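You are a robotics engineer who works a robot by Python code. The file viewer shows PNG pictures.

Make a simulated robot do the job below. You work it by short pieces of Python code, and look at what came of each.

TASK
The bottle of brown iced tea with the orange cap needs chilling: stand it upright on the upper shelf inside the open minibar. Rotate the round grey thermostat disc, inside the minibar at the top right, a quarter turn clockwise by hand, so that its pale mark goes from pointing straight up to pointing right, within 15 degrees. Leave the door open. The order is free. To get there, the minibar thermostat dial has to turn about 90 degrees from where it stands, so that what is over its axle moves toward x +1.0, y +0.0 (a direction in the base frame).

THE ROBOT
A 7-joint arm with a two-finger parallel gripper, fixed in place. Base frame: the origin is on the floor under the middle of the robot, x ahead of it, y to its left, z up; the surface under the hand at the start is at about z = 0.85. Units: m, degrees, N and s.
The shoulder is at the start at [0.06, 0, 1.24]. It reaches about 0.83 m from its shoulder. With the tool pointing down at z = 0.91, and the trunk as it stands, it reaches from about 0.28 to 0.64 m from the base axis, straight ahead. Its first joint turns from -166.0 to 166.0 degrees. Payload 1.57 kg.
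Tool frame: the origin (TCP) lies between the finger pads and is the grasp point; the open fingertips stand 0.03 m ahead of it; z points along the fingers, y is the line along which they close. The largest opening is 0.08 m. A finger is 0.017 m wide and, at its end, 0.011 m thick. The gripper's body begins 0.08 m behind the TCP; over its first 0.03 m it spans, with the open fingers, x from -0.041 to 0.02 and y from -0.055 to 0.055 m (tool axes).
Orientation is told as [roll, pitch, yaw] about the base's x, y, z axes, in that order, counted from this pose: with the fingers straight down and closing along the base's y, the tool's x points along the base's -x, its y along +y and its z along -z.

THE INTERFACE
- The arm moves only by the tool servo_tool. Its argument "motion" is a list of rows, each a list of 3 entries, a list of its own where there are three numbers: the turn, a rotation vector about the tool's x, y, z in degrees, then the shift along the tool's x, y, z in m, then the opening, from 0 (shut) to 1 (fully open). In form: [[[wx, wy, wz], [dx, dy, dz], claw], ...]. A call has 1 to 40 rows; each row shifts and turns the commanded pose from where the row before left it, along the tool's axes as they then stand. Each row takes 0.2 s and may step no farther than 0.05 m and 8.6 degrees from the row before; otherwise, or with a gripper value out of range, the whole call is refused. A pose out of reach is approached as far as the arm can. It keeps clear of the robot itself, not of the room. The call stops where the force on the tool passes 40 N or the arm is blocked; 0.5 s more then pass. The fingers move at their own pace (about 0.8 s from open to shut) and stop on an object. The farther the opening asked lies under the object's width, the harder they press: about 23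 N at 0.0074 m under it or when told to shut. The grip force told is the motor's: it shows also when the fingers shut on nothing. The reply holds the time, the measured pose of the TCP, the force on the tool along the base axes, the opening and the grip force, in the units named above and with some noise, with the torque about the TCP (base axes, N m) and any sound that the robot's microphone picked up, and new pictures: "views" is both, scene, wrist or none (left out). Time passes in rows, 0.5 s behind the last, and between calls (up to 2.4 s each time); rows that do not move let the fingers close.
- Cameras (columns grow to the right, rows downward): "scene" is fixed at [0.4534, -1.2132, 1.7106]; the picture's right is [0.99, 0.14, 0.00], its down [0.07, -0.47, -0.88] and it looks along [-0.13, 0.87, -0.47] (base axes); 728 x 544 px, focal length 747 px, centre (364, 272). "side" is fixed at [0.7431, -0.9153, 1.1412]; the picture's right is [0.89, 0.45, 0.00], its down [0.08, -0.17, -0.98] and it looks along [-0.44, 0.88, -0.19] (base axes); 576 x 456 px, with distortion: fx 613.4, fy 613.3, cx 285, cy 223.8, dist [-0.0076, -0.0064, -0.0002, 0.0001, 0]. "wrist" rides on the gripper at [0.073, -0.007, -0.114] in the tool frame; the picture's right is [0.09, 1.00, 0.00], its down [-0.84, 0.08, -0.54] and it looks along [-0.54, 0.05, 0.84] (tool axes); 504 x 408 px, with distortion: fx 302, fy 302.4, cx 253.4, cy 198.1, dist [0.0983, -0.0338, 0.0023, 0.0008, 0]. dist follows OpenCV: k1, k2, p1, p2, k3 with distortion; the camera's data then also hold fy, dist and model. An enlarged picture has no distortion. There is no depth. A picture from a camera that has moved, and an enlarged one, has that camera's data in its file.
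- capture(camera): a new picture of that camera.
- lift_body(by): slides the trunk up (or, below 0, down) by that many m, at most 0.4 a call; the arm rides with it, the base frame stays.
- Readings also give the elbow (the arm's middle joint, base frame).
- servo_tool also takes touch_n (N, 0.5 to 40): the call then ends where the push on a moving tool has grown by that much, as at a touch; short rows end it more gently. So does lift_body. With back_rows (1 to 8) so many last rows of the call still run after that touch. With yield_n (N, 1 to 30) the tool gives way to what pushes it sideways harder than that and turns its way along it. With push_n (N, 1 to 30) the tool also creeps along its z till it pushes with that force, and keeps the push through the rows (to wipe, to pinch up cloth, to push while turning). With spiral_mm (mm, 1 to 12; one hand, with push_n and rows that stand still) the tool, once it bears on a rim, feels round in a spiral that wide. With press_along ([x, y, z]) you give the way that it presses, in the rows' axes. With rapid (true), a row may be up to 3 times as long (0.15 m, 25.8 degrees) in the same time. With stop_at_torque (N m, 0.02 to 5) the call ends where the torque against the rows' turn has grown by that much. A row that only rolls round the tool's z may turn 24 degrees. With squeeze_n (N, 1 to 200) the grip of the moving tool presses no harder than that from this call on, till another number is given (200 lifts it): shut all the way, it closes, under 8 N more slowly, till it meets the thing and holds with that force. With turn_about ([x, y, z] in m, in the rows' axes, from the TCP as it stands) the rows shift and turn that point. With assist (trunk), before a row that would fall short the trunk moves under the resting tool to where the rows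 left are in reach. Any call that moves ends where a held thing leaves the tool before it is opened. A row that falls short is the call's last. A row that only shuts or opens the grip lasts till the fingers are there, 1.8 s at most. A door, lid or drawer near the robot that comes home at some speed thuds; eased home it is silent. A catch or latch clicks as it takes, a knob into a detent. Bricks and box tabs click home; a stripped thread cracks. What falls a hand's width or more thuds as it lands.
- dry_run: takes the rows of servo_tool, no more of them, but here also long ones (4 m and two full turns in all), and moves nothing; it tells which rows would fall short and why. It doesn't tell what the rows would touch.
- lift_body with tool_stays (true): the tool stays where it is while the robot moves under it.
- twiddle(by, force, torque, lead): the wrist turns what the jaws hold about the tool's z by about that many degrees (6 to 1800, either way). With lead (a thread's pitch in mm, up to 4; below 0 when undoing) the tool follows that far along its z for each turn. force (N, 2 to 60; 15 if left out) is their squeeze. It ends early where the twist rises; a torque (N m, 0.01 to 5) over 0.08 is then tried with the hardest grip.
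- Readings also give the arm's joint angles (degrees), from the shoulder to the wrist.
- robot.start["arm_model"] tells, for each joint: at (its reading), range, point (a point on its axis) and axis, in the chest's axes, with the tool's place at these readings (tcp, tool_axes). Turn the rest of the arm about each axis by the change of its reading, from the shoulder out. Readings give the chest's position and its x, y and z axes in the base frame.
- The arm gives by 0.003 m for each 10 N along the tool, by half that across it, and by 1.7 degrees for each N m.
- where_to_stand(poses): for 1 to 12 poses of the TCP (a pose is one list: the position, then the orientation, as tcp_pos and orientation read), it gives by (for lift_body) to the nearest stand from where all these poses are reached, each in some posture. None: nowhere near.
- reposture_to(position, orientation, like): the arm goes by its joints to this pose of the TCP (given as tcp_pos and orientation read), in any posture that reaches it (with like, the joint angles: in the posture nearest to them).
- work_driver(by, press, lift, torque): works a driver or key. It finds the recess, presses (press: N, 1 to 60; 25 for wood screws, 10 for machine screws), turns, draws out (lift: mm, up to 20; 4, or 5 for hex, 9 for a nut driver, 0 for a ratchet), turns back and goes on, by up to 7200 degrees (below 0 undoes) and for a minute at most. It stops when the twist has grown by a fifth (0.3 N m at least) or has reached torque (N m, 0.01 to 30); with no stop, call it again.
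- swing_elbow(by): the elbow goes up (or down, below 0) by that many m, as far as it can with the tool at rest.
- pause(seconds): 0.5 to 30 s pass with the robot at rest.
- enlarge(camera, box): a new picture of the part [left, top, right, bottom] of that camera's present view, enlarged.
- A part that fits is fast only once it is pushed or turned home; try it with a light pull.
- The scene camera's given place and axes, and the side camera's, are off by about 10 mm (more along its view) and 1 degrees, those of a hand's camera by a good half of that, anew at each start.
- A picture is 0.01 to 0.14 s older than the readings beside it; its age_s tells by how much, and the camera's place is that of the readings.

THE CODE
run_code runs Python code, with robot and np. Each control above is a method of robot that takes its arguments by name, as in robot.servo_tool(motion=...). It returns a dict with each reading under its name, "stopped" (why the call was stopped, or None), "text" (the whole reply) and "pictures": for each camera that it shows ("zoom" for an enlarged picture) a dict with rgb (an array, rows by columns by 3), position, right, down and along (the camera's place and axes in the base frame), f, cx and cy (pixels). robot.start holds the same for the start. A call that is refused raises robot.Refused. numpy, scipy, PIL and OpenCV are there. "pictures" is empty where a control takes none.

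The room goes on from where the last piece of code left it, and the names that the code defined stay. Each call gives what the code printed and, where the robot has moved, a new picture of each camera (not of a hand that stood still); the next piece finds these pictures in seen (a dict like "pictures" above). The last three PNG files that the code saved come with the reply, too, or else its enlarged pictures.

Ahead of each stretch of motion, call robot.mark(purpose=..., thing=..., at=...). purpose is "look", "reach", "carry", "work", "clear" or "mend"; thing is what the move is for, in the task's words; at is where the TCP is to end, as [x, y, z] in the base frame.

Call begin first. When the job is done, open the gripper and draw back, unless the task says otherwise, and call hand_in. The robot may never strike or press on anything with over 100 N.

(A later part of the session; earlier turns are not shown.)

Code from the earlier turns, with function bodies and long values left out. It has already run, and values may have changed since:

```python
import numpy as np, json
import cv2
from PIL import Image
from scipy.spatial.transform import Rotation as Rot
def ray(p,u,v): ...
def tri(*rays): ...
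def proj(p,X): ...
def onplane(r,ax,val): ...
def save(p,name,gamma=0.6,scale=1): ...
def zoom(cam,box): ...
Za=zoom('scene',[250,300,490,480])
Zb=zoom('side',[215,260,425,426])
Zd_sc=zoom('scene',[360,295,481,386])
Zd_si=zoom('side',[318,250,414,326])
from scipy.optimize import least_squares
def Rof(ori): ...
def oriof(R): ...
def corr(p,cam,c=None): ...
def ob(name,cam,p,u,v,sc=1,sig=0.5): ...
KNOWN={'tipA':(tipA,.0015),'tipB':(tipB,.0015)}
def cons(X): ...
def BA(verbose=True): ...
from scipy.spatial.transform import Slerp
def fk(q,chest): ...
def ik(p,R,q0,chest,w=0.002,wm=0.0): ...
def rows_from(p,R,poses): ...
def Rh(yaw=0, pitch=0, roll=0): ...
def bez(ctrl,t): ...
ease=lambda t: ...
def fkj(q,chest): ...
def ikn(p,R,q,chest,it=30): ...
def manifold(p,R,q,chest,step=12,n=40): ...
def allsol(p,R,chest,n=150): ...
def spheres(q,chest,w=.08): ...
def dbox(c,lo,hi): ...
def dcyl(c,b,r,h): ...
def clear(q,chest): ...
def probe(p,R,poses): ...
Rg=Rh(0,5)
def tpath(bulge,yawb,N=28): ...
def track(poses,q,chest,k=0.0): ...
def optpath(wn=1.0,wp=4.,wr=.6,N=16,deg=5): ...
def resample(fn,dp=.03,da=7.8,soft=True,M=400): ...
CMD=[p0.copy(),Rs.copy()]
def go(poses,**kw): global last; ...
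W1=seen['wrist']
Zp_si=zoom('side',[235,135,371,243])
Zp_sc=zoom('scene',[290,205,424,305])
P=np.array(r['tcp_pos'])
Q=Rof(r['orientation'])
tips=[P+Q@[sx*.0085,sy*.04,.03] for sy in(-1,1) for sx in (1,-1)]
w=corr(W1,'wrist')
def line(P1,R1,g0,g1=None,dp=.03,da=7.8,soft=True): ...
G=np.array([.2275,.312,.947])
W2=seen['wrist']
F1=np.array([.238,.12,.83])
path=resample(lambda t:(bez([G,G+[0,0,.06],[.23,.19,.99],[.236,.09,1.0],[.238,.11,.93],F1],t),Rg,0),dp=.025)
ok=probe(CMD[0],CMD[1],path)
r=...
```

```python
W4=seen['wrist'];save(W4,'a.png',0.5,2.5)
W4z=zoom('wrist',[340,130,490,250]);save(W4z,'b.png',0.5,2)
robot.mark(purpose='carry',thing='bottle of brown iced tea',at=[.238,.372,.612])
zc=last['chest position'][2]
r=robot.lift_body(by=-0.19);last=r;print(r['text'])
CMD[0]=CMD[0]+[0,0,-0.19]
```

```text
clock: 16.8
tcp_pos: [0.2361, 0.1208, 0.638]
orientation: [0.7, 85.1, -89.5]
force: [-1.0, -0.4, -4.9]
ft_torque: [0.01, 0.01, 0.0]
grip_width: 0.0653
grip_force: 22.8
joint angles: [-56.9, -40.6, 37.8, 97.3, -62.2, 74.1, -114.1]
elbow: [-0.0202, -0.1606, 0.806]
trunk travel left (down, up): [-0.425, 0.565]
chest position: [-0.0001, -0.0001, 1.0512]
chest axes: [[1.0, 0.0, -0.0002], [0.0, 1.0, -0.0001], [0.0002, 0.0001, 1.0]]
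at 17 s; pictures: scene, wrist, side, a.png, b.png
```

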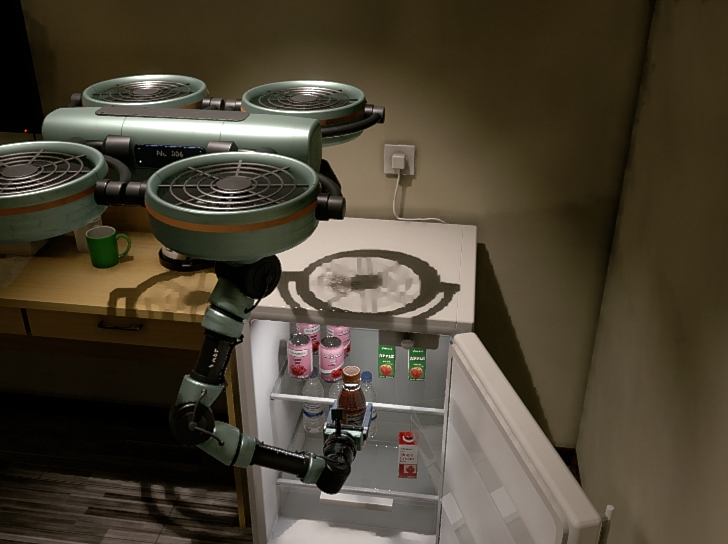

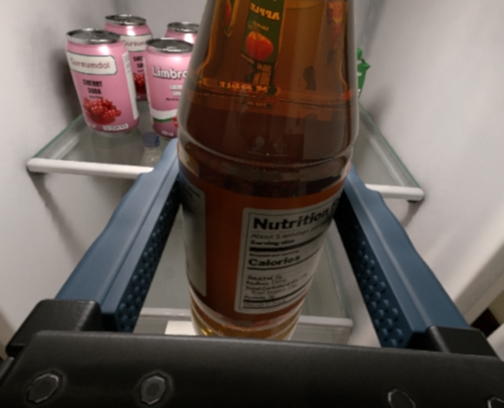

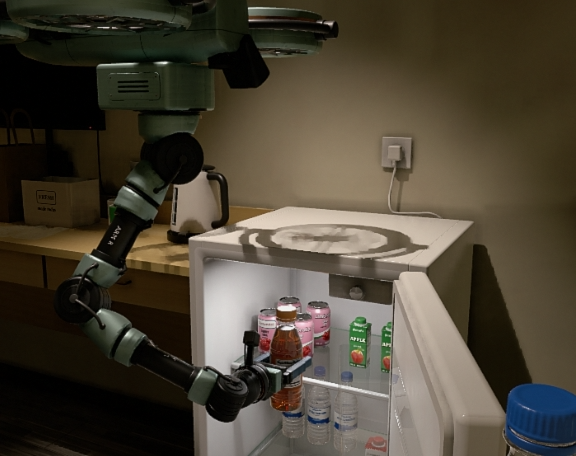

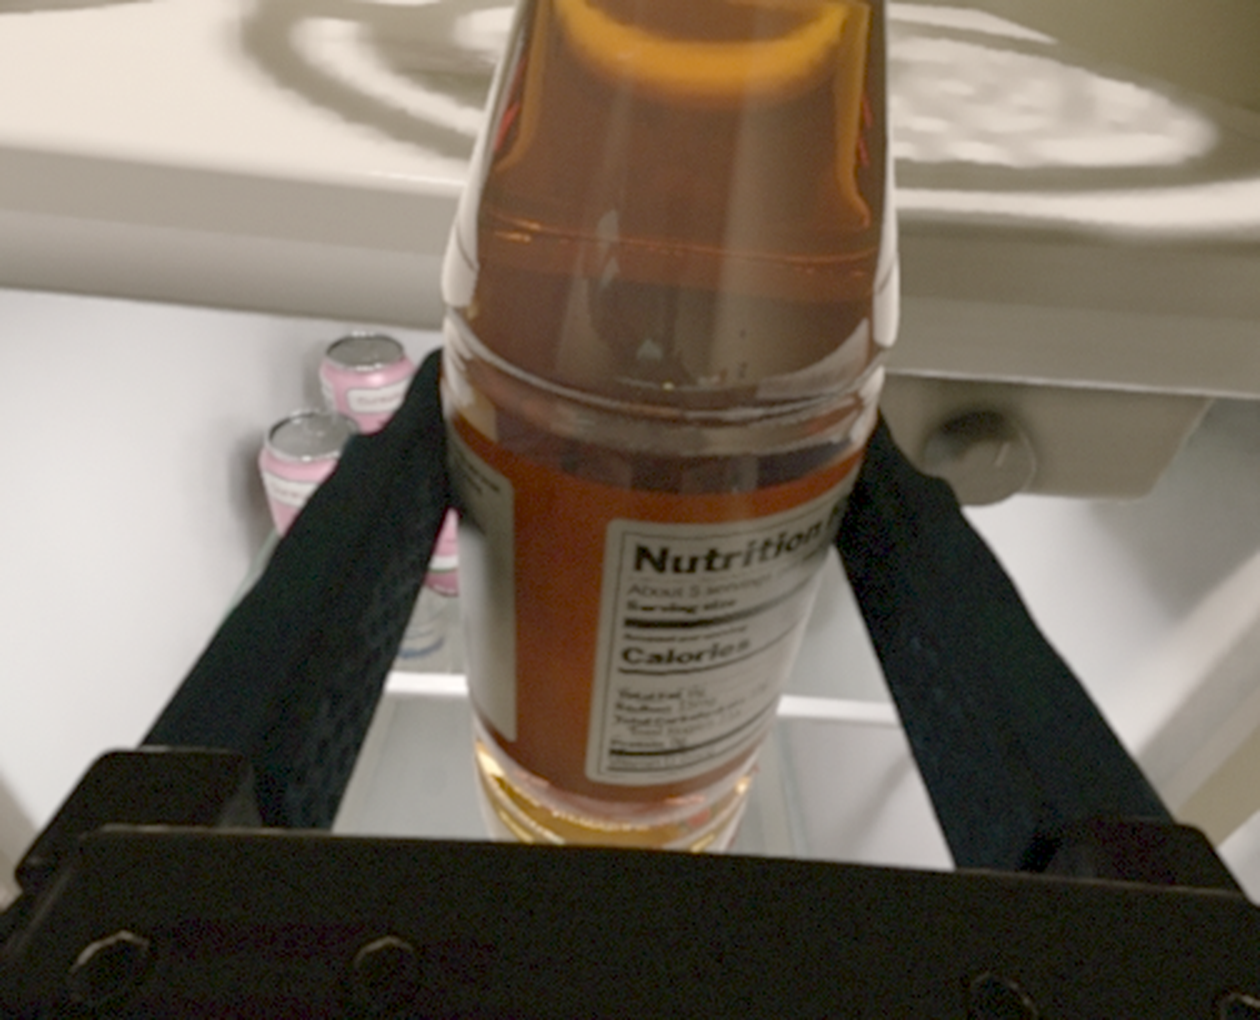

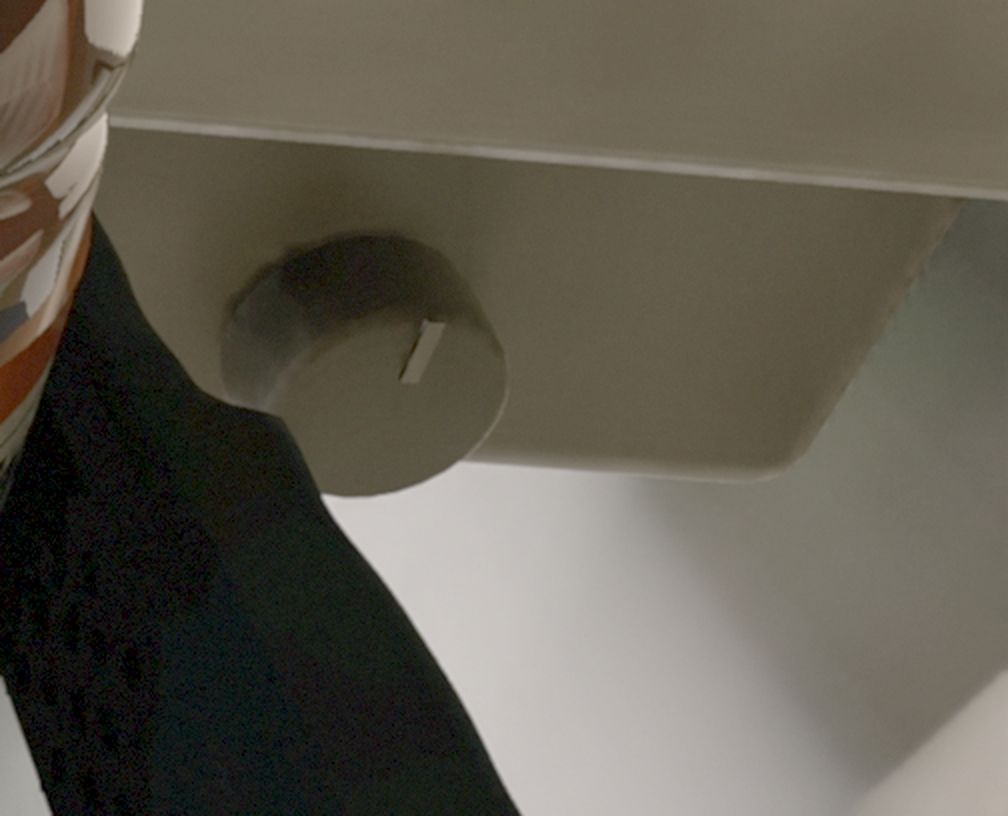

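```python
W5=seen['wrist']
ob('mt','wrist',W4z,436,322,2,.8);ob('mb','wrist',W4z,411,383,2,.8);ob('can1','wrist',W4,311,434,2.5,1)
ob('can1','wrist',W5,94,35,1,1);ob('can2','wrist',W5,170,44,1,1.5);ob('shL','wrist',W5,29,163,1,1.5)
ob('N','wrist',W2,255,228,1,2);ob('BL','wrist',W2,77,72.5,1,1)
X=BA()
w=corr(W5,'wrist')
print('shelf R',onplane(ray(w,423,193),2,X['shL'][2]))
for u,v in ((500,461),):print('trim back top',onplane(ray(corr(Za,'scene'),u/1.5,v/1.5),2,X['j1l'][2]+.002))
PL=np.array([.238,.376,.612])
qn=np.array(last['joint angles']);chn=np.array(last['chest position'])
Pa=CMD[0].copy()
path=resample(lambda t:(bez([Pa,[.238,.25,.64],[.238,.376,.645],PL+[0,0,.013]],t),Rg,0),dp=.025)
print(probe(CMD[0],CMD[1],path+[(PL,Rg,0)]))
for q,p in zip(track(path,qn,chn),path):print(p[0],q.round(0),fkj(q,chn)[2][3])
```

```text
scene [-0.0012 -0.0028  0.0055] [ 0.0824  0.1664 -0.1627]
side [-0.0024  0.0041 -0.0124] [ 0.1954  0.6336 -0.0924]
wrist [-0.0017  0.0037  0.0066] [-0.2447 -0.3437  0.1845]
BL [-0.0521  0.7201  0.8488] [0.0025 0.0044 0.0017]
BR [0.494  0.7212 0.8492] [0.0017 0.0043 0.0018]
FL [-0.0523  0.2029  0.8484] [0.0024 0.0038 0.0019]
FR [0.4941 0.2028 0.8479] [0.0018 0.0043 0.0023]
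N [0.2239 0.2782 0.954 ] [0.0006 0.0015 0.0009]
bot [0.227  0.3118 0.8519] [0.0009 0.0015 0.0014]
can1 [0.0488 0.4144 0.6252] [0.0017 0.0034 0.0016]
can2 [0.1343 0.415  0.6252] [0.0016 0.0037 0.0016]
cap [0.227  0.3117 1.0568] [0.0008 0.0014 0.0008]
doorend [ 0.6583 -0.3325  0.8334] [0.0026 0.0069 0.0052]
gask [0.4482 0.1356 0.831 ] [0.0011 0.003  0.0016]
j1l [0.2598 0.4315 0.5115] [0.0021 0.0057 0.0034]
j1r [0.3021 0.4345 0.5118] [0.0022 0.0069 0.0042]
j2l [0.3411 0.4328 0.5115] [0.0019 0.0057 0.0034]
mb [0.3493 0.2117 0.7755] [0.0009 0.0016 0.0011]
mt [0.3492 0.2117 0.7837] [0.0009 0.0016 0.0011]
seam [0.457  0.2036 0.8321] [0.0013 0.0043 0.002 ]
shL [-0.012   0.3219  0.5049] [0.0044 0.0066 0.0044]
t1 [0.1844 0.2475 0.9585] [0.0008 0.0011 0.0008]
t2 [0.1843 0.2465 0.9424] [0.0008 0.0011 0.0009]
t3 [0.2652 0.247  0.9587] [0.0007 0.0011 0.0007]
t4 [0.2657 0.2464 0.9434] [0.0009 0.0011 0.0009]
t5 [0.2752 0.2468 0.9502] [0.0008 0.0011 0.0008]
tipA [0.2118 0.3937 1.0951] [0.0008 0.0013 0.0009]
tipB [0.2121 0.4841 1.0949] [0.0009 0.0013 0.0009]
cost 15.065562589006046 []
shelf R [0.4533 0.3218 0.5049]
trim back top [0.2252 0.3189 0.5135]
every row is in reach
[0.238  0.1303 0.64  ] [ -57.  -40.   37.   98.  -63.   73. -113.] [-0.0184 -0.1562  0.8054]
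[0.238  0.1487 0.6401] [ -57.  -39.   35.   99.  -64.   70. -113.] [-0.0166 -0.1517  0.8021]
[0.238  0.1716 0.6402] [ -58.  -37.   33.  100.  -66.   67. -112.] [-0.0134 -0.1457  0.7976]
[0.238  0.1945 0.6403] [ -58.  -36.   30.  100.  -67.   64. -111.] [-0.0094 -0.1392  0.7929]
[0.238  0.2174 0.6405] [ -58.  -34.   28.  101.  -69.   61. -110.] [-0.0045 -0.1321  0.7879]
[0.238  0.2403 0.6406] [ -59.  -32.   26.  101.  -70.   58. -109.] [ 0.0011 -0.1242  0.7828]
[0.238  0.2633 0.6405] [ -60.  -30.   24.  100.  -72.   55. -108.] [ 0.0074 -0.1154  0.7776]
[0.238  0.2862 0.6402] [ -61.  -28.   22.   99.  -73.   52. -107.] [ 0.0141 -0.1055  0.7725]
[0.238  0.3091 0.6396] [ -62.  -25.   21.   98.  -75.   50. -106.] [ 0.0212 -0.0944  0.7675]
[0.238  0.332  0.6383] [ -63.  -22.   19.   96.  -76.   47. -105.] [ 0.0286 -0.082   0.7627]
[0.238  0.3548 0.6357] [ -63.  -19.   18.   94.  -77.   45. -105.] [ 0.0361 -0.0681  0.7584]
[0.238  0.3712 0.6309] [ -64.  -17.   17.   91.  -77.   44. -106.] [ 0.0419 -0.0564  0.7556]
[0.238 0.376 0.625] [ -64.  -16.   16.   89.  -76.   44. -107.] [ 0.0442 -0.0512  0.7545]
at 17 s; pictures: scene, wrist, side
```

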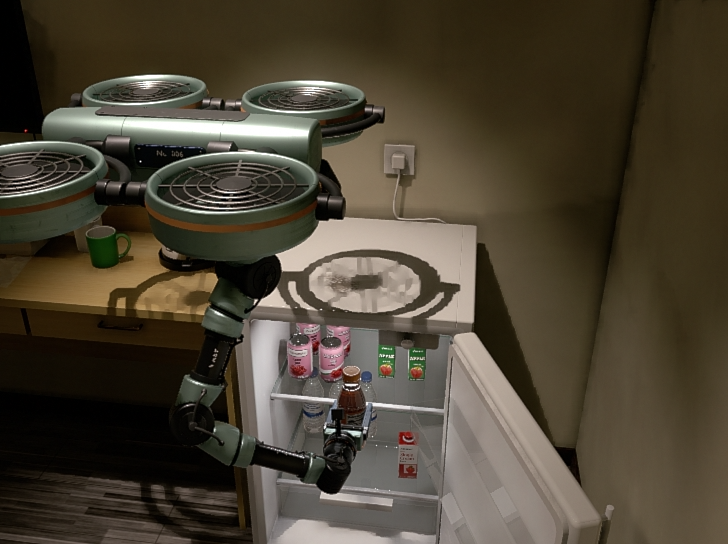

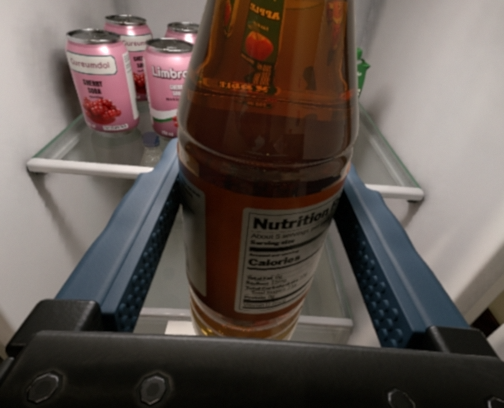

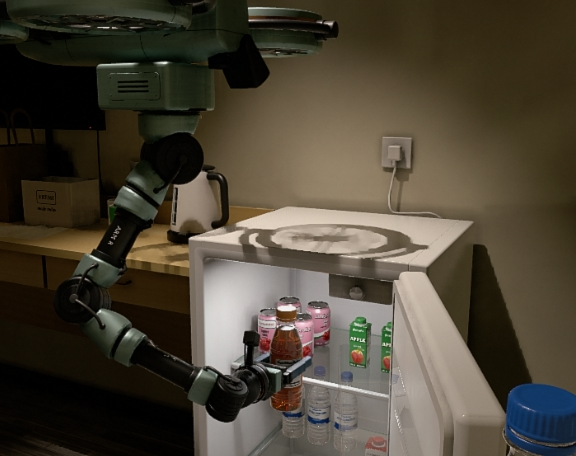

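```python
PL=np.array([.240,.378,.607])
robot.mark(purpose='carry',thing='bottle of brown iced tea',at=PL.tolist())
path=resample(lambda t:(bez([Pa,[.238,.25,.635],[.240,.378,.638],PL+[0,0,.012]],t),Rg,0),dp=.025)
r=go(path)
if not r['stopped']:
    r=go(line(PL-[0,0,.008],Rg,0,dp=.002,soft=False),touch_n=3.5)
```

```text
clock: 19.8
tcp_pos: [0.239, 0.3791, 0.6184]
orientation: [0.5, 84.9, -89.8]
force: [-0.4, -0.3, -5.1]
ft_torque: [-0.01, 0.0, 0.03]
grip_width: 0.0653
grip_force: 23.2
joint angles: [-62.0, -14.6, 14.9, 87.2, -75.4, 44.1, -109.4]
elbow: [0.0444, -0.0471, 0.7514]
joints allow a turn about the tool's z of: [360.0, -60.0]
trunk travel left (down, up): [-0.425, 0.565]
chest position: [0.0, 0.0, 1.0511]
chest axes: [[1.0, 0.0, -0.0002], [0.0, 1.0, -0.0003], [0.0002, 0.0003, 1.0]]
err [-0.001   0.0011 -0.0006] [-0.0999 -0.0442 -0.2981]
clock: 21.7
tcp_pos: [0.2379, 0.38, 0.6089]
orientation: [0.6, 85.0, -89.8]
force: [0.2, -0.7, -4.3]
ft_torque: [0.01, 0.0, -0.01]
grip_width: 0.0653
grip_force: 23.2
joint angles: [-61.5, -13.9, 14.5, 84.7, -74.0, 44.6, -111.8]
elbow: [0.0468, -0.041, 0.7536]
joints allow a turn about the tool's z of: [360.0, -60.0]
trunk travel left (down, up): [-0.426, 0.564]
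chest position: [-0.0001, 0.0, 1.0511]
chest axes: [[1.0, 0.0, -0.0002], [0.0, 1.0, -0.0002], [0.0002, 0.0002, 1.0]]
stopped in row 7: the force on the tool changed by as much as was asked; the commanded pose now lies on the row's line, as far along as the tool got
err [-0.0021  0.002   0.0099] [ 0.0001 -0.0523 -0.3977]
at 22 s; pictures: scene, wrist, side
```

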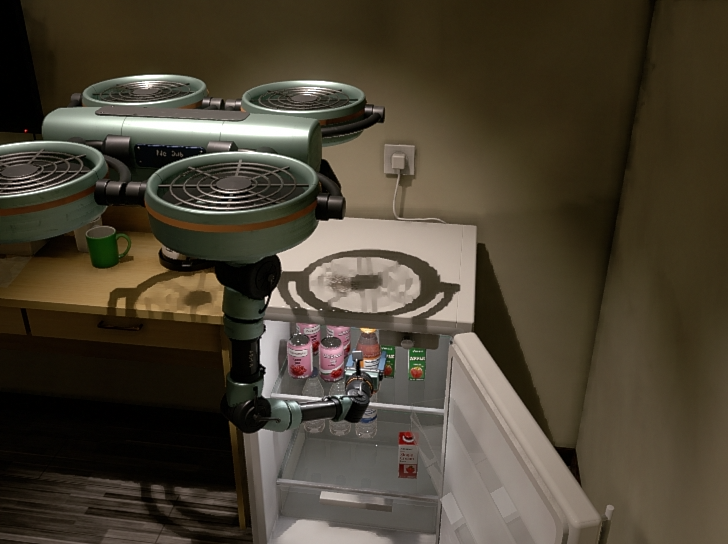

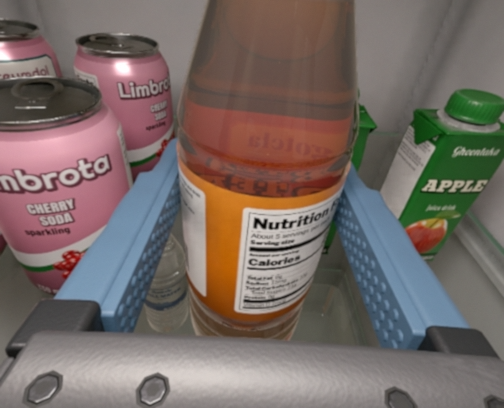

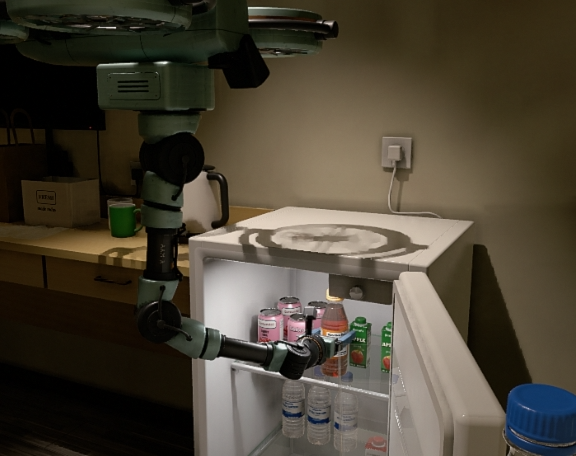

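```python
CMD[:]=[np.array([.240,.378,.6089]),Rg]
views=[(corr(W4z,'wrist'),2),(corr(Zd_si,'side'),1.8),(corr(Zd_sc,'scene'),1.5)]
front=[[(507,375),(497,420),(465,460),(410,488),(360,496),(325,492),(495,340),(283,385),(330,335)],[(345,462),(352,498),(375,527),(415,540),(460,523),(356,418)],[(372,438),(383,466),(405,483),(430,489),(462,480),(482,458)]]
back=[[(222,355),(232,305),(270,268),(320,243),(375,234),(425,247)],[(435,372),(475,385),(503,418),(513,455)],[(433,364),(400,372),(470,377)]]
def fd(x):
    cx,cz,yf,yb,rad=x;r=[]
    for (p,sc),F,B,wt in zip(views,front,back,(2,1,1)):
        for y,L in ((yf,F),(yb,B)):
            for u,v in L:
                Pp=onplane(ray(p,u/sc,v/sc),1,y);r.append(wt*(np.hypot(Pp[0]-cx,Pp[2]-cz)-rad))
    return np.array(r)*1000
so=least_squares(fd,[.349,.772,.212,.226,.015]);print(so.x,so.fun.round(1));DF=so.x
for y in (.195,.2,.205):
    print('lintel',y,onplane(ray(views[0][0],500/2,158/2),1,y),onplane(ray(views[1][0],450/1.8,298/1.8),1,y),onplane(ray(views[2][0],430/1.5,333/1.5),1,y))
Zs=zoom('side',[285,280,421,388]); save(Zs,'a.png',0.7,1.8)
for pt in ((732,470),(915,443)):print('bin',onplane(ray(corr(Za,'scene'),pt[0]/1.5,pt[1]/1.5),2,.716))
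print('bin corner',tri(ray(corr(Zb,'side'),613/1.8,420/1.8),ray(corr(Za,'scene'),732/1.5,470/1.5)),tri(ray(corr(Zb,'side'),885/1.8,420/1.8),ray(corr(Za,'scene'),922/1.5,443/1.5)))
```

```text
[0.3491 0.77   0.2138 0.2303 0.0136] [-0.5 -0.2  0.5 -0.1 -0.5 -0.6 -0.2 -1.   0.1  0.7  1.  -0.3 -0.9 -0.7
 -0.2  0.1  0.5  0.7  0.1 -0.4  0.9  1.2  0.9  0.4  0.5  0.2 -0.4 -0.4
 -0.1  0.1  0.9 -0.  -0.2  0.5]
lintel 0.195 [0.3373 0.195  0.8129] [0.3619 0.195  0.8101] [0.3504 0.195  0.8154]
lintel 0.2 [0.3404 0.2    0.8103] [0.3602 0.2    0.8086] [0.3501 0.2    0.8122]
lintel 0.205 [0.3435 0.205  0.8077] [0.3585 0.205  0.8071] [0.3497 0.205  0.809 ]
bin [0.3724 0.0701 0.716 ]
bin [0.4567 0.1035 0.716 ]
bin corner (array([0.3714, 0.0678, 0.7161]), [0.0016715000142594034, 0.001671500014259577]) (array([0.4613, 0.1048, 0.717 ]), [0.0017770530723837802, 0.0017770530723836041])
at 22 s; pictures: a.png
```

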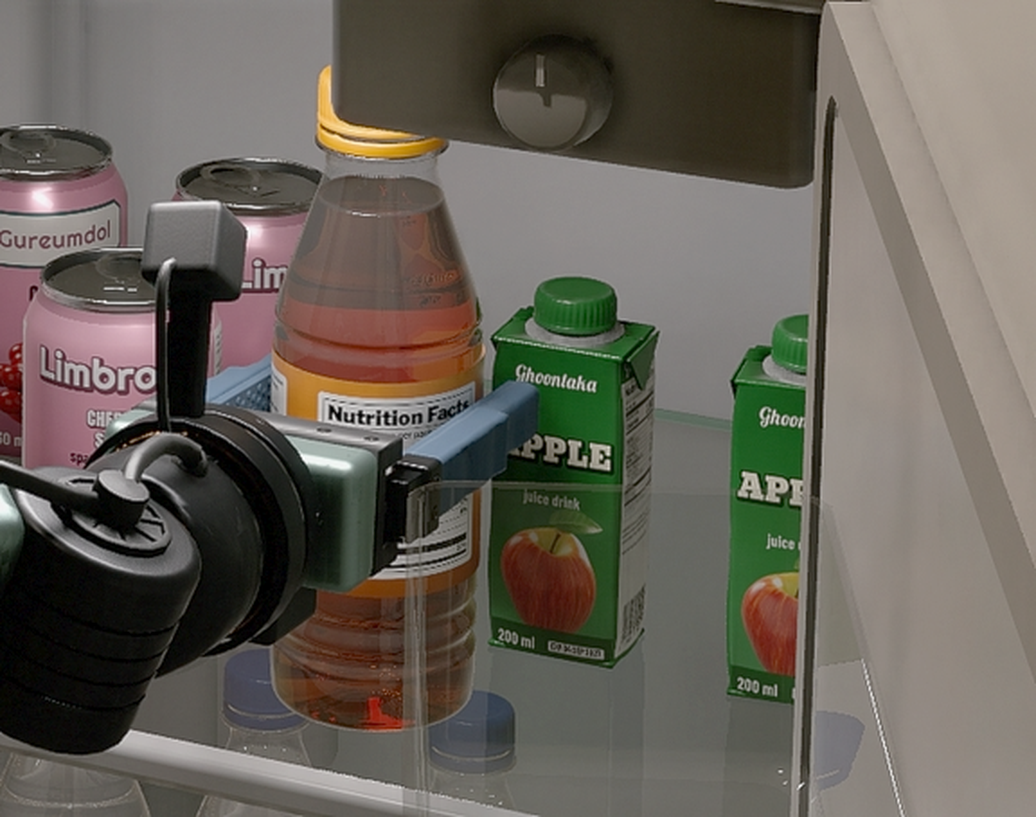

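```python
DC=np.array([.3492,.221,.7705])
def Rd(th): return Rot.from_euler('y',th,degrees=True).as_matrix()@Rh(0,5,0)
def Pd(th,back=0,c=None): return (DC if c is None else c)-[0,back,0]-Rd(th)[:,2]*.024
def boxpts(lo,hi,n=4):
    return np.array([[x,y,z] for x in np.linspace(lo[0],hi[0],n) for y in np.linspace(lo[1],hi[1],n) for z in np.linspace(lo[2],hi[2],n)])
def handpts(P,Q,w):
    L=[boxpts([-.0085,sy*w/2,0],[.0085,sy*(w/2+.011),.03]) for sy in(-1,1)]+[boxpts([-.0085,sy*w/2,-.08],[.0085,sy*(w/2+.017),.004]) for sy in(-1,1)]
    L+=[boxpts([-.02,-.055,-.12],[.02,.055,-.08]),boxpts([-.041,-.03,-.125],[0,.03,-.08]),boxpts([.03,-.022,-.145],[.1,.01,-.105])]
    L+=[np.array([[.04*np.cos(a),.04*np.sin(a),z] for a in np.linspace(0,6.28,16) for z in np.linspace(-.12,-.19,4)]),boxpts([-.045,-.04,-.26],[.045,.04,-.19])]
    return np.vstack(L)@Q.T+P
bu=np.array([.924,.383,0]);bv=np.array([.383,-.924,0])
def clr(P,Q,g):
    c=handpts(P,Q,g*.08);b=c-[.371,.068,0];b=np.stack([b@bu,b@bv,b[:,2]],1)
    return np.array([dbox(b,[0,0,.6],[.1,.42,.717]).min(),dbox(b,[.09,-.05,0],[.17,.5,.85]).min(),dbox(c,[-.05,.202,.806],[.5,.72,.85]).min(),dbox(c,[.278,.23,.745],[.42,.4,.81]).min(),dcyl(c,np.array([.238,.38,.511]),.033,.206).min(),dbox(c,[0,.31,.5],[.45,.6,.516]).min()])
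S0=np.array([.240,.378,.608]);Dp=Pd(-45,.036)
sl=Slerp([0,1],Rot.from_matrix([Rg,Rd(-45)]))
ctrl=[S0,[.239,.30,.61],[.236,.20,.60],[.235,.13,.70],[.25,.13,.80],[.33,.14,.778],Dp]
path=resample(lambda t:(bez(ctrl,t),sl(float(ease((t-.25)/.7))).as_matrix(),1-.48*ease((t-.3)/.5)),dp=.028)
print('bin door lintel box bottle shelf')
for p in path:print(p[0],round(p[2],2),clr(*p).round(3))
for th in(-45,-20,0,20,45,55):print(th,Pd(th),clr(Pd(th),Rd(th),.52).round(4))
print(probe(CMD[0],CMD[1],path+[(Pd(th),Rd(th),.5) for th in(-45,0,50)]))
```

```text
bin door lintel box bottle shelf
[0.2398 0.3657 0.6082] 1.0 [0.099 0.155 0.086 0.037 0.005 0.065]
[0.2395 0.344  0.6087] 1.0 [0.093 0.156 0.085 0.039 0.006 0.077]
[0.239  0.3168 0.6106] 1.0 [0.092 0.149 0.085 0.04  0.018 0.084]
[0.2386 0.2899 0.6149] 1.0 [0.093 0.143 0.083 0.051 0.038 0.088]
[0.2385 0.2638 0.6224] 1.0 [0.093 0.142 0.082 0.07  0.061 0.097]
[0.2389 0.2389 0.6333] 1.0 [0.092 0.139 0.087 0.092 0.084 0.114]
[0.2401 0.2158 0.6477] 0.99 [0.08  0.139 0.096 0.087 0.106 0.135]
[0.2424 0.1951 0.6652] 0.95 [0.073 0.138 0.107 0.069 0.125 0.159]
[0.2464 0.1772 0.6853] 0.88 [0.069 0.136 0.106 0.051 0.141 0.183]
[0.2526 0.1623 0.7072] 0.8 [0.062 0.134 0.082 0.043 0.155 0.207]
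[0.2622 0.1509 0.73  ] 0.7 [0.057 0.128 0.06  0.048 0.166 0.229]
[0.2764 0.1439 0.7516] 0.6 [0.056 0.119 0.042 0.055 0.174 0.25 ]
[0.2964 0.1424 0.7683] 0.53 [0.053 0.103 0.032 0.057 0.18  0.263]
[0.3219 0.1473 0.7757] 0.52 [0.043 0.08  0.024 0.052 0.182 0.266]
[0.3405 0.1553 0.774 ] 0.52 [0.03  0.062 0.017 0.044 0.18  0.26 ]
[0.3477 0.1611 0.772 ] 0.52 [0.025 0.057 0.013 0.038 0.177 0.255]
-45 [0.3477 0.1971 0.772 ] [0.0265 0.0489 0.0016 0.0023 0.1452 0.2407]
-20 [0.3485 0.1971 0.7725] [0.0309 0.0407 0.013  0.0023 0.1464 0.2496]
0 [0.3492 0.1971 0.7726] [0.0256 0.0397 0.0253 0.0023 0.147  0.2594]
20 [0.3499 0.1971 0.7725] [0.0174 0.0336 0.013  0.0023 0.1503 0.2496]
45 [0.3507 0.1971 0.772 ] [0.0098 0.0185 0.0016 0.0023 0.1576 0.2407]
55 [0.3509 0.1971 0.7717] [0.0072 0.0082 0.0002 0.0023 0.1601 0.2385]
every row is in reach
at 22 s; pictures: scene, wrist, side
```

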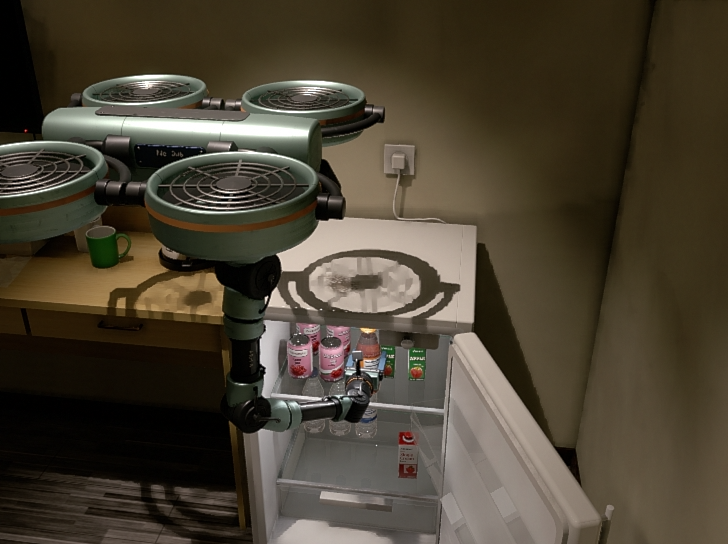

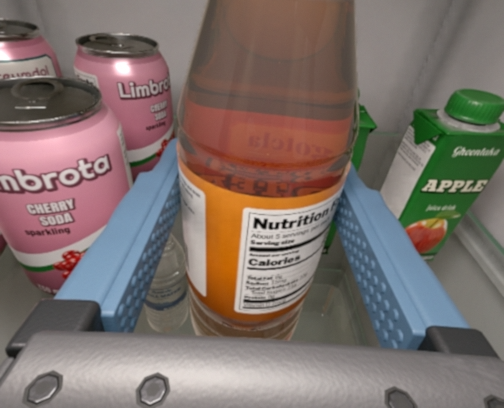

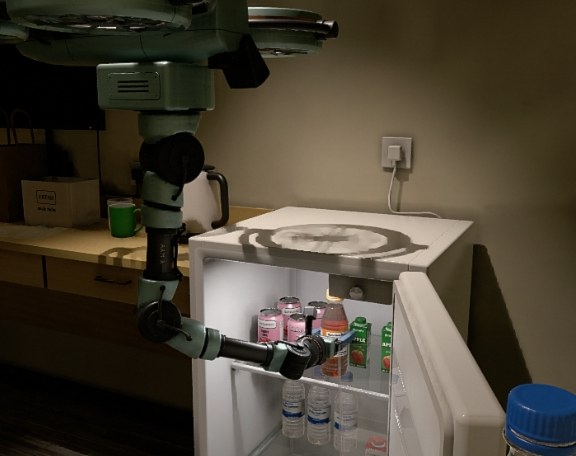

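```python
fn=lambda t:(bez(ctrl,t),sl(float(ease((t-.25)/.7))).as_matrix(),1-.5*ease((t-.3)/.5))
pa=resample(lambda t:fn(.18*t),dp=.022);pb=resample(lambda t:fn(.18+.82*t),dp=.028)
robot.mark(purpose='clear',thing='bottle of brown iced tea',at=pa[-1][0].tolist())
r=go([(S0,Rg,0),(S0,Rg,1)])
if r['grip_width']>.078 and not r['stopped']:
    r=go(pa);W6=robot.capture(camera='wrist')['pictures']['wrist'];save(W6,'a.png',1,1.5)
    if not r['stopped']:
        robot.mark(purpose='reach',thing='round grey thermostat disc',at=Pd(-45).tolist())
        r=go(pb)
```

```text
clock: 22.3
tcp_pos: [0.238, 0.3776, 0.6081]
orientation: [1.0, 85.1, -89.2]
force: [0.0, -0.2, 0.2]
ft_torque: [0.0, 0.0, -0.01]
grip_width: 0.08
grip_force: 0.0
joint angles: [-61.4, -13.8, 14.6, 84.5, -73.8, 44.8, -112.1]
elbow: [0.0468, -0.041, 0.7536]
joints allow a turn about the tool's z of: [360.0, -60.0]
trunk travel left (down, up): [-0.426, 0.564]
chest position: [-0.0002, -0.0002, 1.0512]
chest axes: [[1.0, 0.0, 0.0], [0.0, 1.0, 0.0], [0.0, 0.0, 1.0]]
err [-0.002  -0.0004  0.0001] [ 0.1006 -0.0856 -0.1963]
clock: 24.0
tcp_pos: [0.2377, 0.2895, 0.614]
orientation: [0.9, 84.9, -89.3]
force: [0.1, 0.0, 0.2]
ft_torque: [0.02, 0.02, 0.01]
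grip_width: 0.08
grip_force: 0.0
joint angles: [-58.2, -25.0, 20.3, 93.0, -71.9, 53.9, -111.8]
elbow: [0.0152, -0.0878, 0.7664]
joints allow a turn about the tool's z of: [360.0, -60.0]
trunk travel left (down, up): [-0.426, 0.564]
chest position: [-0.0002, -0.0002, 1.0511]
chest axes: [[1.0, 0.0, 0.0], [0.0, 1.0, 0.0], [0.0, 0.0, 1.0]]
err [-0.0009  0.0006 -0.0012] [-0.0995 -0.0798 -0.1965]
clock: 27.1
tcp_pos: [0.3466, 0.1615, 0.7703]
orientation: [85.0, 44.8, -7.2]
force: [0.2, -0.1, 0.6]
ft_torque: [0.02, -0.01, 0.01]
grip_width: 0.0409
grip_force: 0.1
joint angles: [-64.7, -25.0, 58.5, 111.9, -74.4, 75.3, -126.2]
elbow: [0.0384, -0.1135, 0.7718]
joints allow a turn about the tool's z of: [340.0, -40.0]
trunk travel left (down, up): [-0.426, 0.564]
chest position: [-0.0002, -0.0002, 1.0516]
chest axes: [[1.0, 0.0, 0.0], [0.0, 1.0, 0.0001], [0.0, -0.0001, 1.0]]
err [-0.0011  0.0004 -0.0017] [-0.0111  0.0191 -0.1334]
at 27 s; pictures: scene, wrist, side, a.png
```

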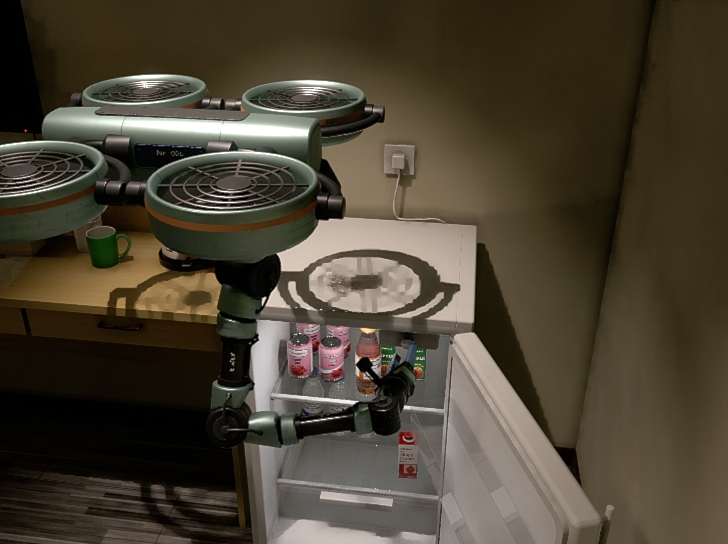

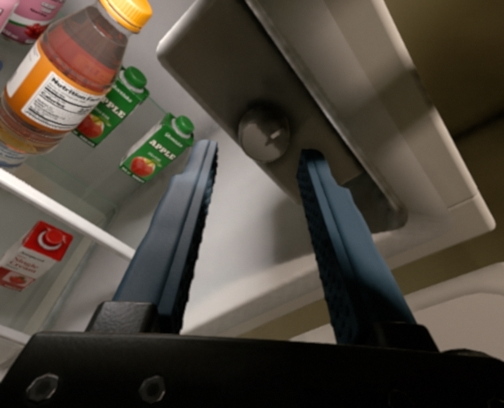

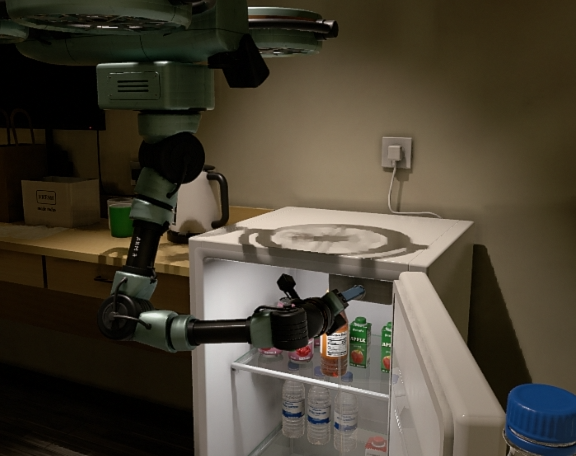

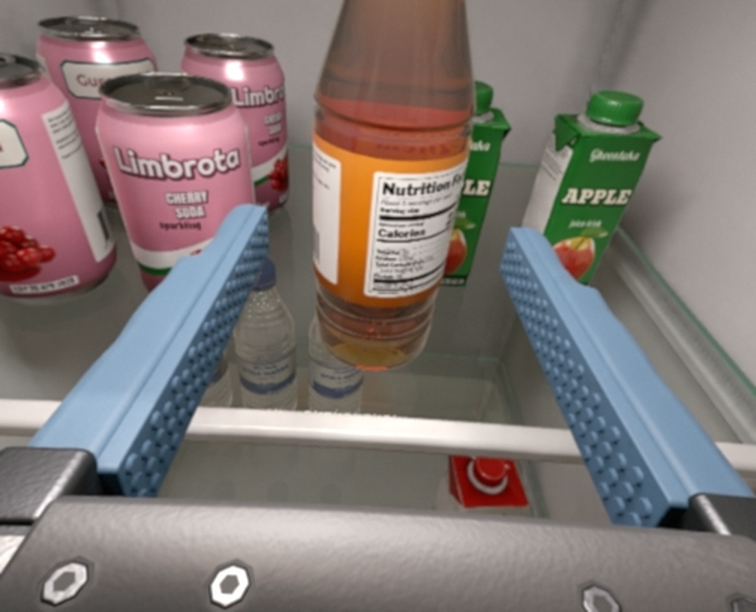

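```python
W7=seen['wrist'];r7=last
W7z=zoom('wrist',[190,80,340,200]);Zq_si=zoom('side',[305,255,401,331]);Zq_sc=zoom('scene',[345,310,466,401])
def overlay(p,cam,name,sc,pts,gamma=.55):
    im=(255*(p['rgb']/255.)**gamma).astype(np.uint8);im=cv2.resize(im,None,fx=sc,fy=sc,interpolation=cv2.INTER_CUBIC)
    for u,v in proj(corr(p,cam),pts)*sc: cv2.circle(im,(int(round(u)),int(round(v))),2,(255,0,0),-1)
    Image.fromarray(im).save(name)
def dialpts(D): return [[D[0]+D[4]*np.cos(a),y,D[1]+D[4]*np.sin(a)] for a in np.linspace(0,2*np.pi,24,endpoint=False) for y in D[2:4]]+[[D[0],D[2],D[1]]]
def tippts(r):
    P=np.array(r['tcp_pos']);Q=Rof(r['orientation']);return [P+Q@[sx*.008,sy*r['grip_width']/2,.03] for sy in(-1,1) for sx in (1,-1)]
pp=np.array(dialpts(DF)+tippts(r7))
overlay(W7z,'wrist','a.png',2,pp);overlay(Zq_si,'side','b.png',1.8,pp);overlay(Zq_sc,'scene','c.png',1.5,pp)
```

```text
at 27 s; pictures: a.png, b.png, c.png
```

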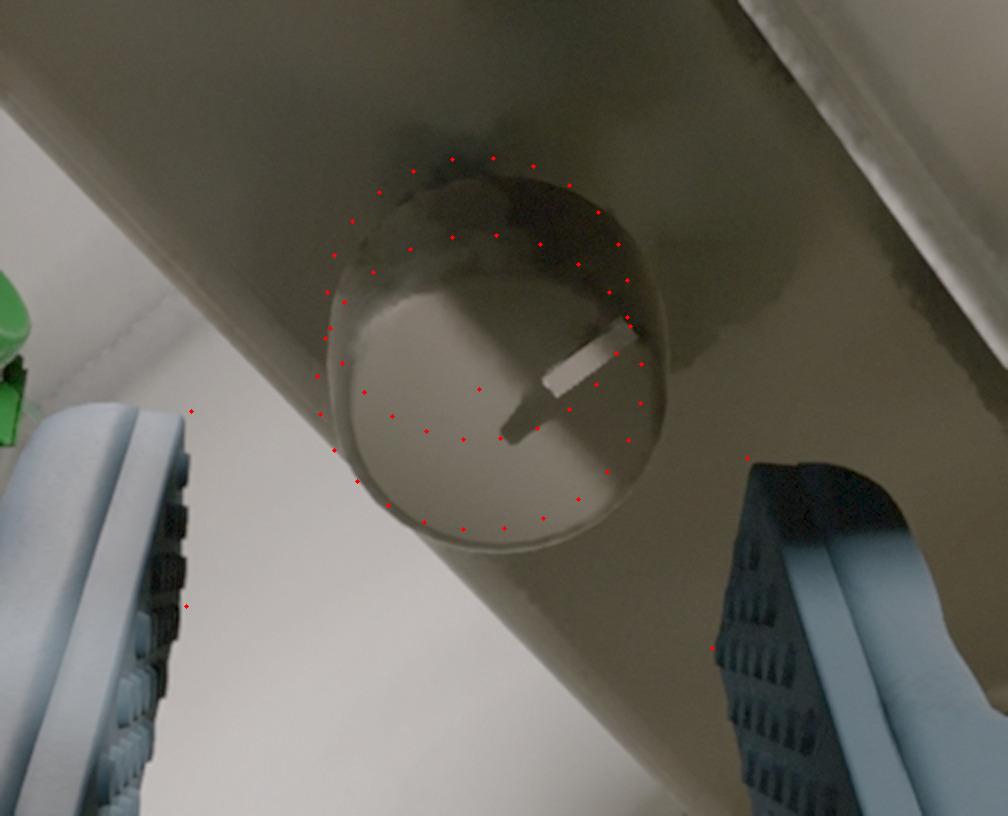

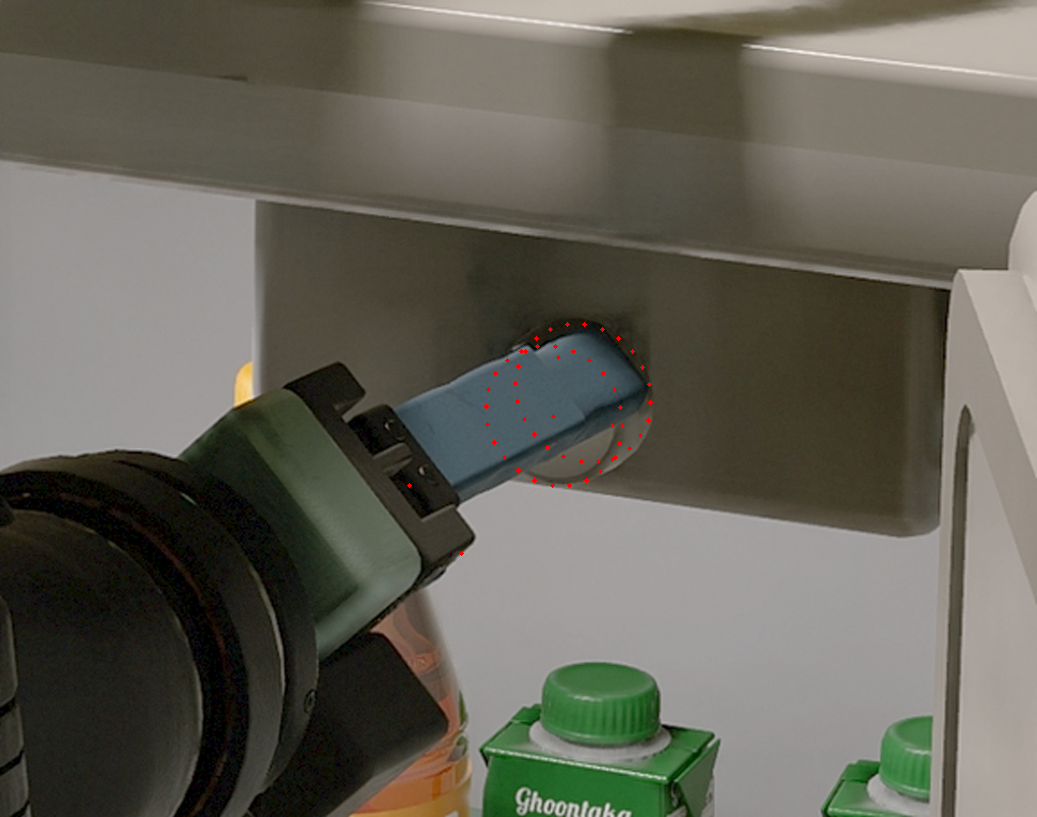

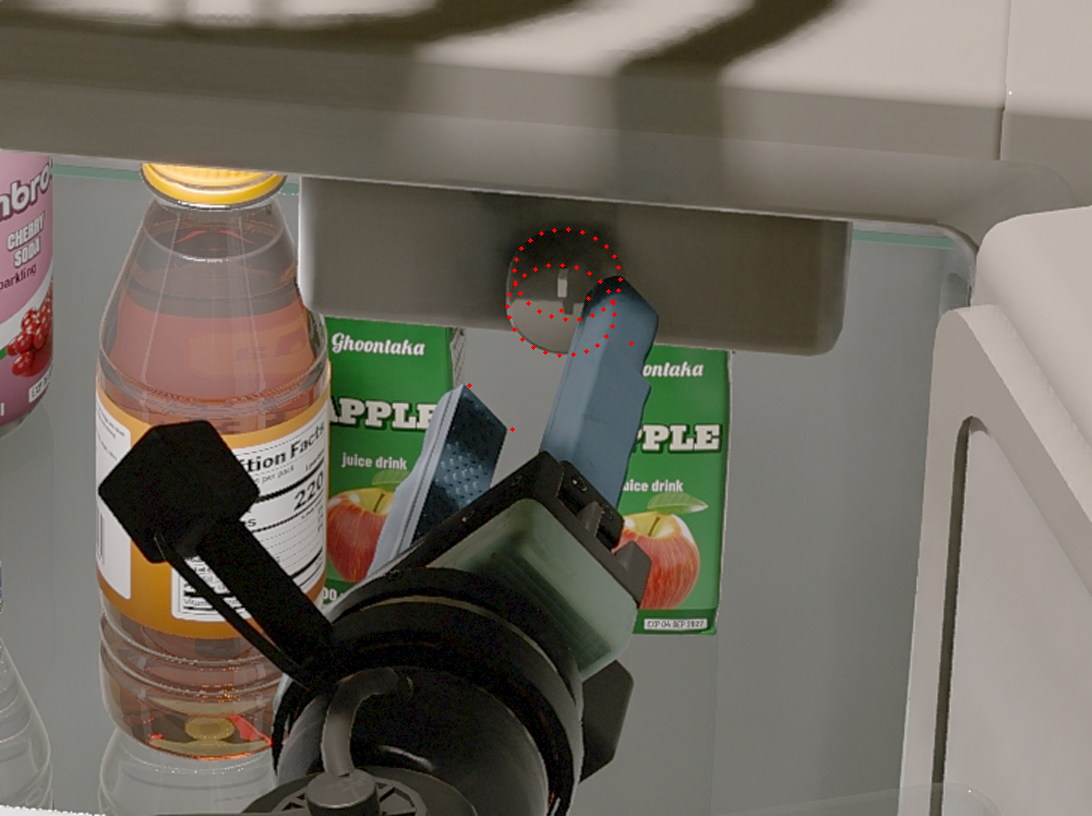

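```python
ob('mt','wrist',W7z,628,329,2,.8);ob('mb','wrist',W7z,550,387,2,.8)
tp=tippts(dict(r7,grip_width=r7['grip_width']+.001))
for i,t in enumerate(tp):KNOWN['u%d'%i]=(t,.0008)
ob('u0','wrist',W7z,183,415,2,.8);ob('u2','wrist',W7z,752,463,2,.8);ob('u3','wrist',W7z,718,645,2,1);ob('u0','scene',Zq_sc,466,386,1.5,.25);ob('u1','scene',Zq_sc,506,430,1.5,.25)
X=BA(False);print(X['mt'],X['mb'],X['seam'],X['FR'])
views=[(corr(W4z,'wrist'),2),(corr(Zd_si,'side'),1.8),(corr(Zd_sc,'scene'),1.5),(corr(W7z,'wrist'),2)]
fr=front+[[(336,430),(362,492),(415,535),(490,553),(560,541),(620,503),(660,435)]];bk=back+[[(343,275),(385,215),(450,181),(510,174),(570,188),(630,235),(662,305)]]
def fd(x):
    cx,cz,yf,yb,rad=x;r=[]
    for (p,sc),F,B,wt in zip(views,fr,bk,(1.5,1,1,2.5)):
        for y,L in ((yf,F),(yb,B)):
            for u,v in L:
                Pp=onplane(ray(p,u/sc,v/sc),1,y);r.append(wt*(np.hypot(Pp[0]-cx,Pp[2]-cz)-rad))
    return np.array(r)*1000
so=least_squares(fd,DF);print(so.x,so.fun.round(1));DF=so.x
for y in (.2,.205,.21):
    print('lintel',y,onplane(ray(views[3][0],872/2,185/2),1,y),onplane(ray(views[0][0],500/2,158/2),1,y),onplane(ray(views[1][0],450/1.8,298/1.8),1,y),onplane(ray(views[2][0],430/1.5,333/1.5),1,y))
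a,b=[onplane(ray(views[3][0],u/2,v/2),1,X['mt'][1]) for u,v in((628,329),(550,387))];print('mark angle',np.degrees(np.arctan2(a[0]-b[0],a[2]-b[2])))
```

```text
scene [-0.0019 -0.0045  0.0026] [ 0.0198  0.206  -0.2297]
side [-0.0017  0.0027 -0.0136] [ 0.1451  0.6099 -0.1213]
wrist [-0.002   0.0034  0.0036] [-0.4223 -0.17    0.1871]
cost 19.530696851783997 []
[0.3504 0.2096 0.7847] [0.3505 0.2095 0.7765] [0.4579 0.2022 0.833 ] [0.495  0.2013 0.8486]
[0.3504 0.7714 0.2119 0.2274 0.0142] [-1.9 -1.4 -0.5 -0.6 -0.7 -0.6 -1.7 -1.  -0.6  0.8  1.5  0.5 -0.3 -0.7
 -1.1 -0.2  0.4  0.7 -0.  -0.9  0.3  0.4  0.2 -0.1  0.  -0.1 -0.6 -0.5
 -0.4 -0.5  0.1 -0.3 -0.4 -0.  -0.6  0.4  0.9  0.9  0.8  0.5 -0.1  0.5
  0.  -0.5 -0.3  0.1  0.8  2.3]
lintel 0.2 [0.3489 0.2    0.807 ] [0.3423 0.2    0.8106] [0.3606 0.2    0.8089] [0.3508 0.2    0.812 ]
lintel 0.205 [0.3511 0.205  0.8066] [0.3454 0.205  0.808 ] [0.3589 0.205  0.8074] [0.3505 0.205  0.8088]
lintel 0.21 [0.3534 0.21   0.8061] [0.3486 0.21   0.8054] [0.3571 0.21   0.8059] [0.3501 0.21   0.8056]
mark angle -0.382358494637488
at 27 s; pictures: none, as the robot has not moved
```

```python
DT=np.array([.3504,.2185,.7714]);DC=DT+[.001,-.0003,.0013]
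robot.mark(purpose='reach',thing='round grey thermostat disc',at=Pd(-45).tolist())
r=go(line(Pd(-45),Rd(-45),.5,dp=.005,soft=False),touch_n=4)
def gp(r):return np.array(r['tcp_pos'])+Rof(r['orientation'])[:,2]*.024
print('grip point off axis',gp(r)-DT)
W8z=zoom('wrist',[190,110,340,230]);overlay(W8z,'wrist','a.png',2,np.array(dialpts(DF)+tippts(r)))
```

```text
clock: 28.8
tcp_pos: [0.3477, 0.195, 0.7733]
orientation: [84.9, 44.9, -7.3]
force: [0.2, -0.1, 0.1]
ft_torque: [0.01, -0.01, -0.02]
grip_width: 0.0409
grip_force: 0.0
joint angles: [-66.3, -22.9, 55.7, 113.2, -78.0, 71.3, -124.0]
elbow: [0.0423, -0.1039, 0.7677]
joints allow a turn about the tool's z of: [340.0, -50.0]
trunk travel left (down, up): [-0.426, 0.564]
chest position: [-0.0002, -0.0002, 1.0516]
chest axes: [[1.0, 0.0, 0.0], [0.0, 1.0, 0.0], [0.0, 0.0, 1.0]]
err [-0.0022  0.0007 -0.0009] [-0.069   0.1272 -0.1629]
grip point off axis [-0.0012  0.0004  0.0004]
at 29 s; pictures: scene, wrist, side, a.png
```

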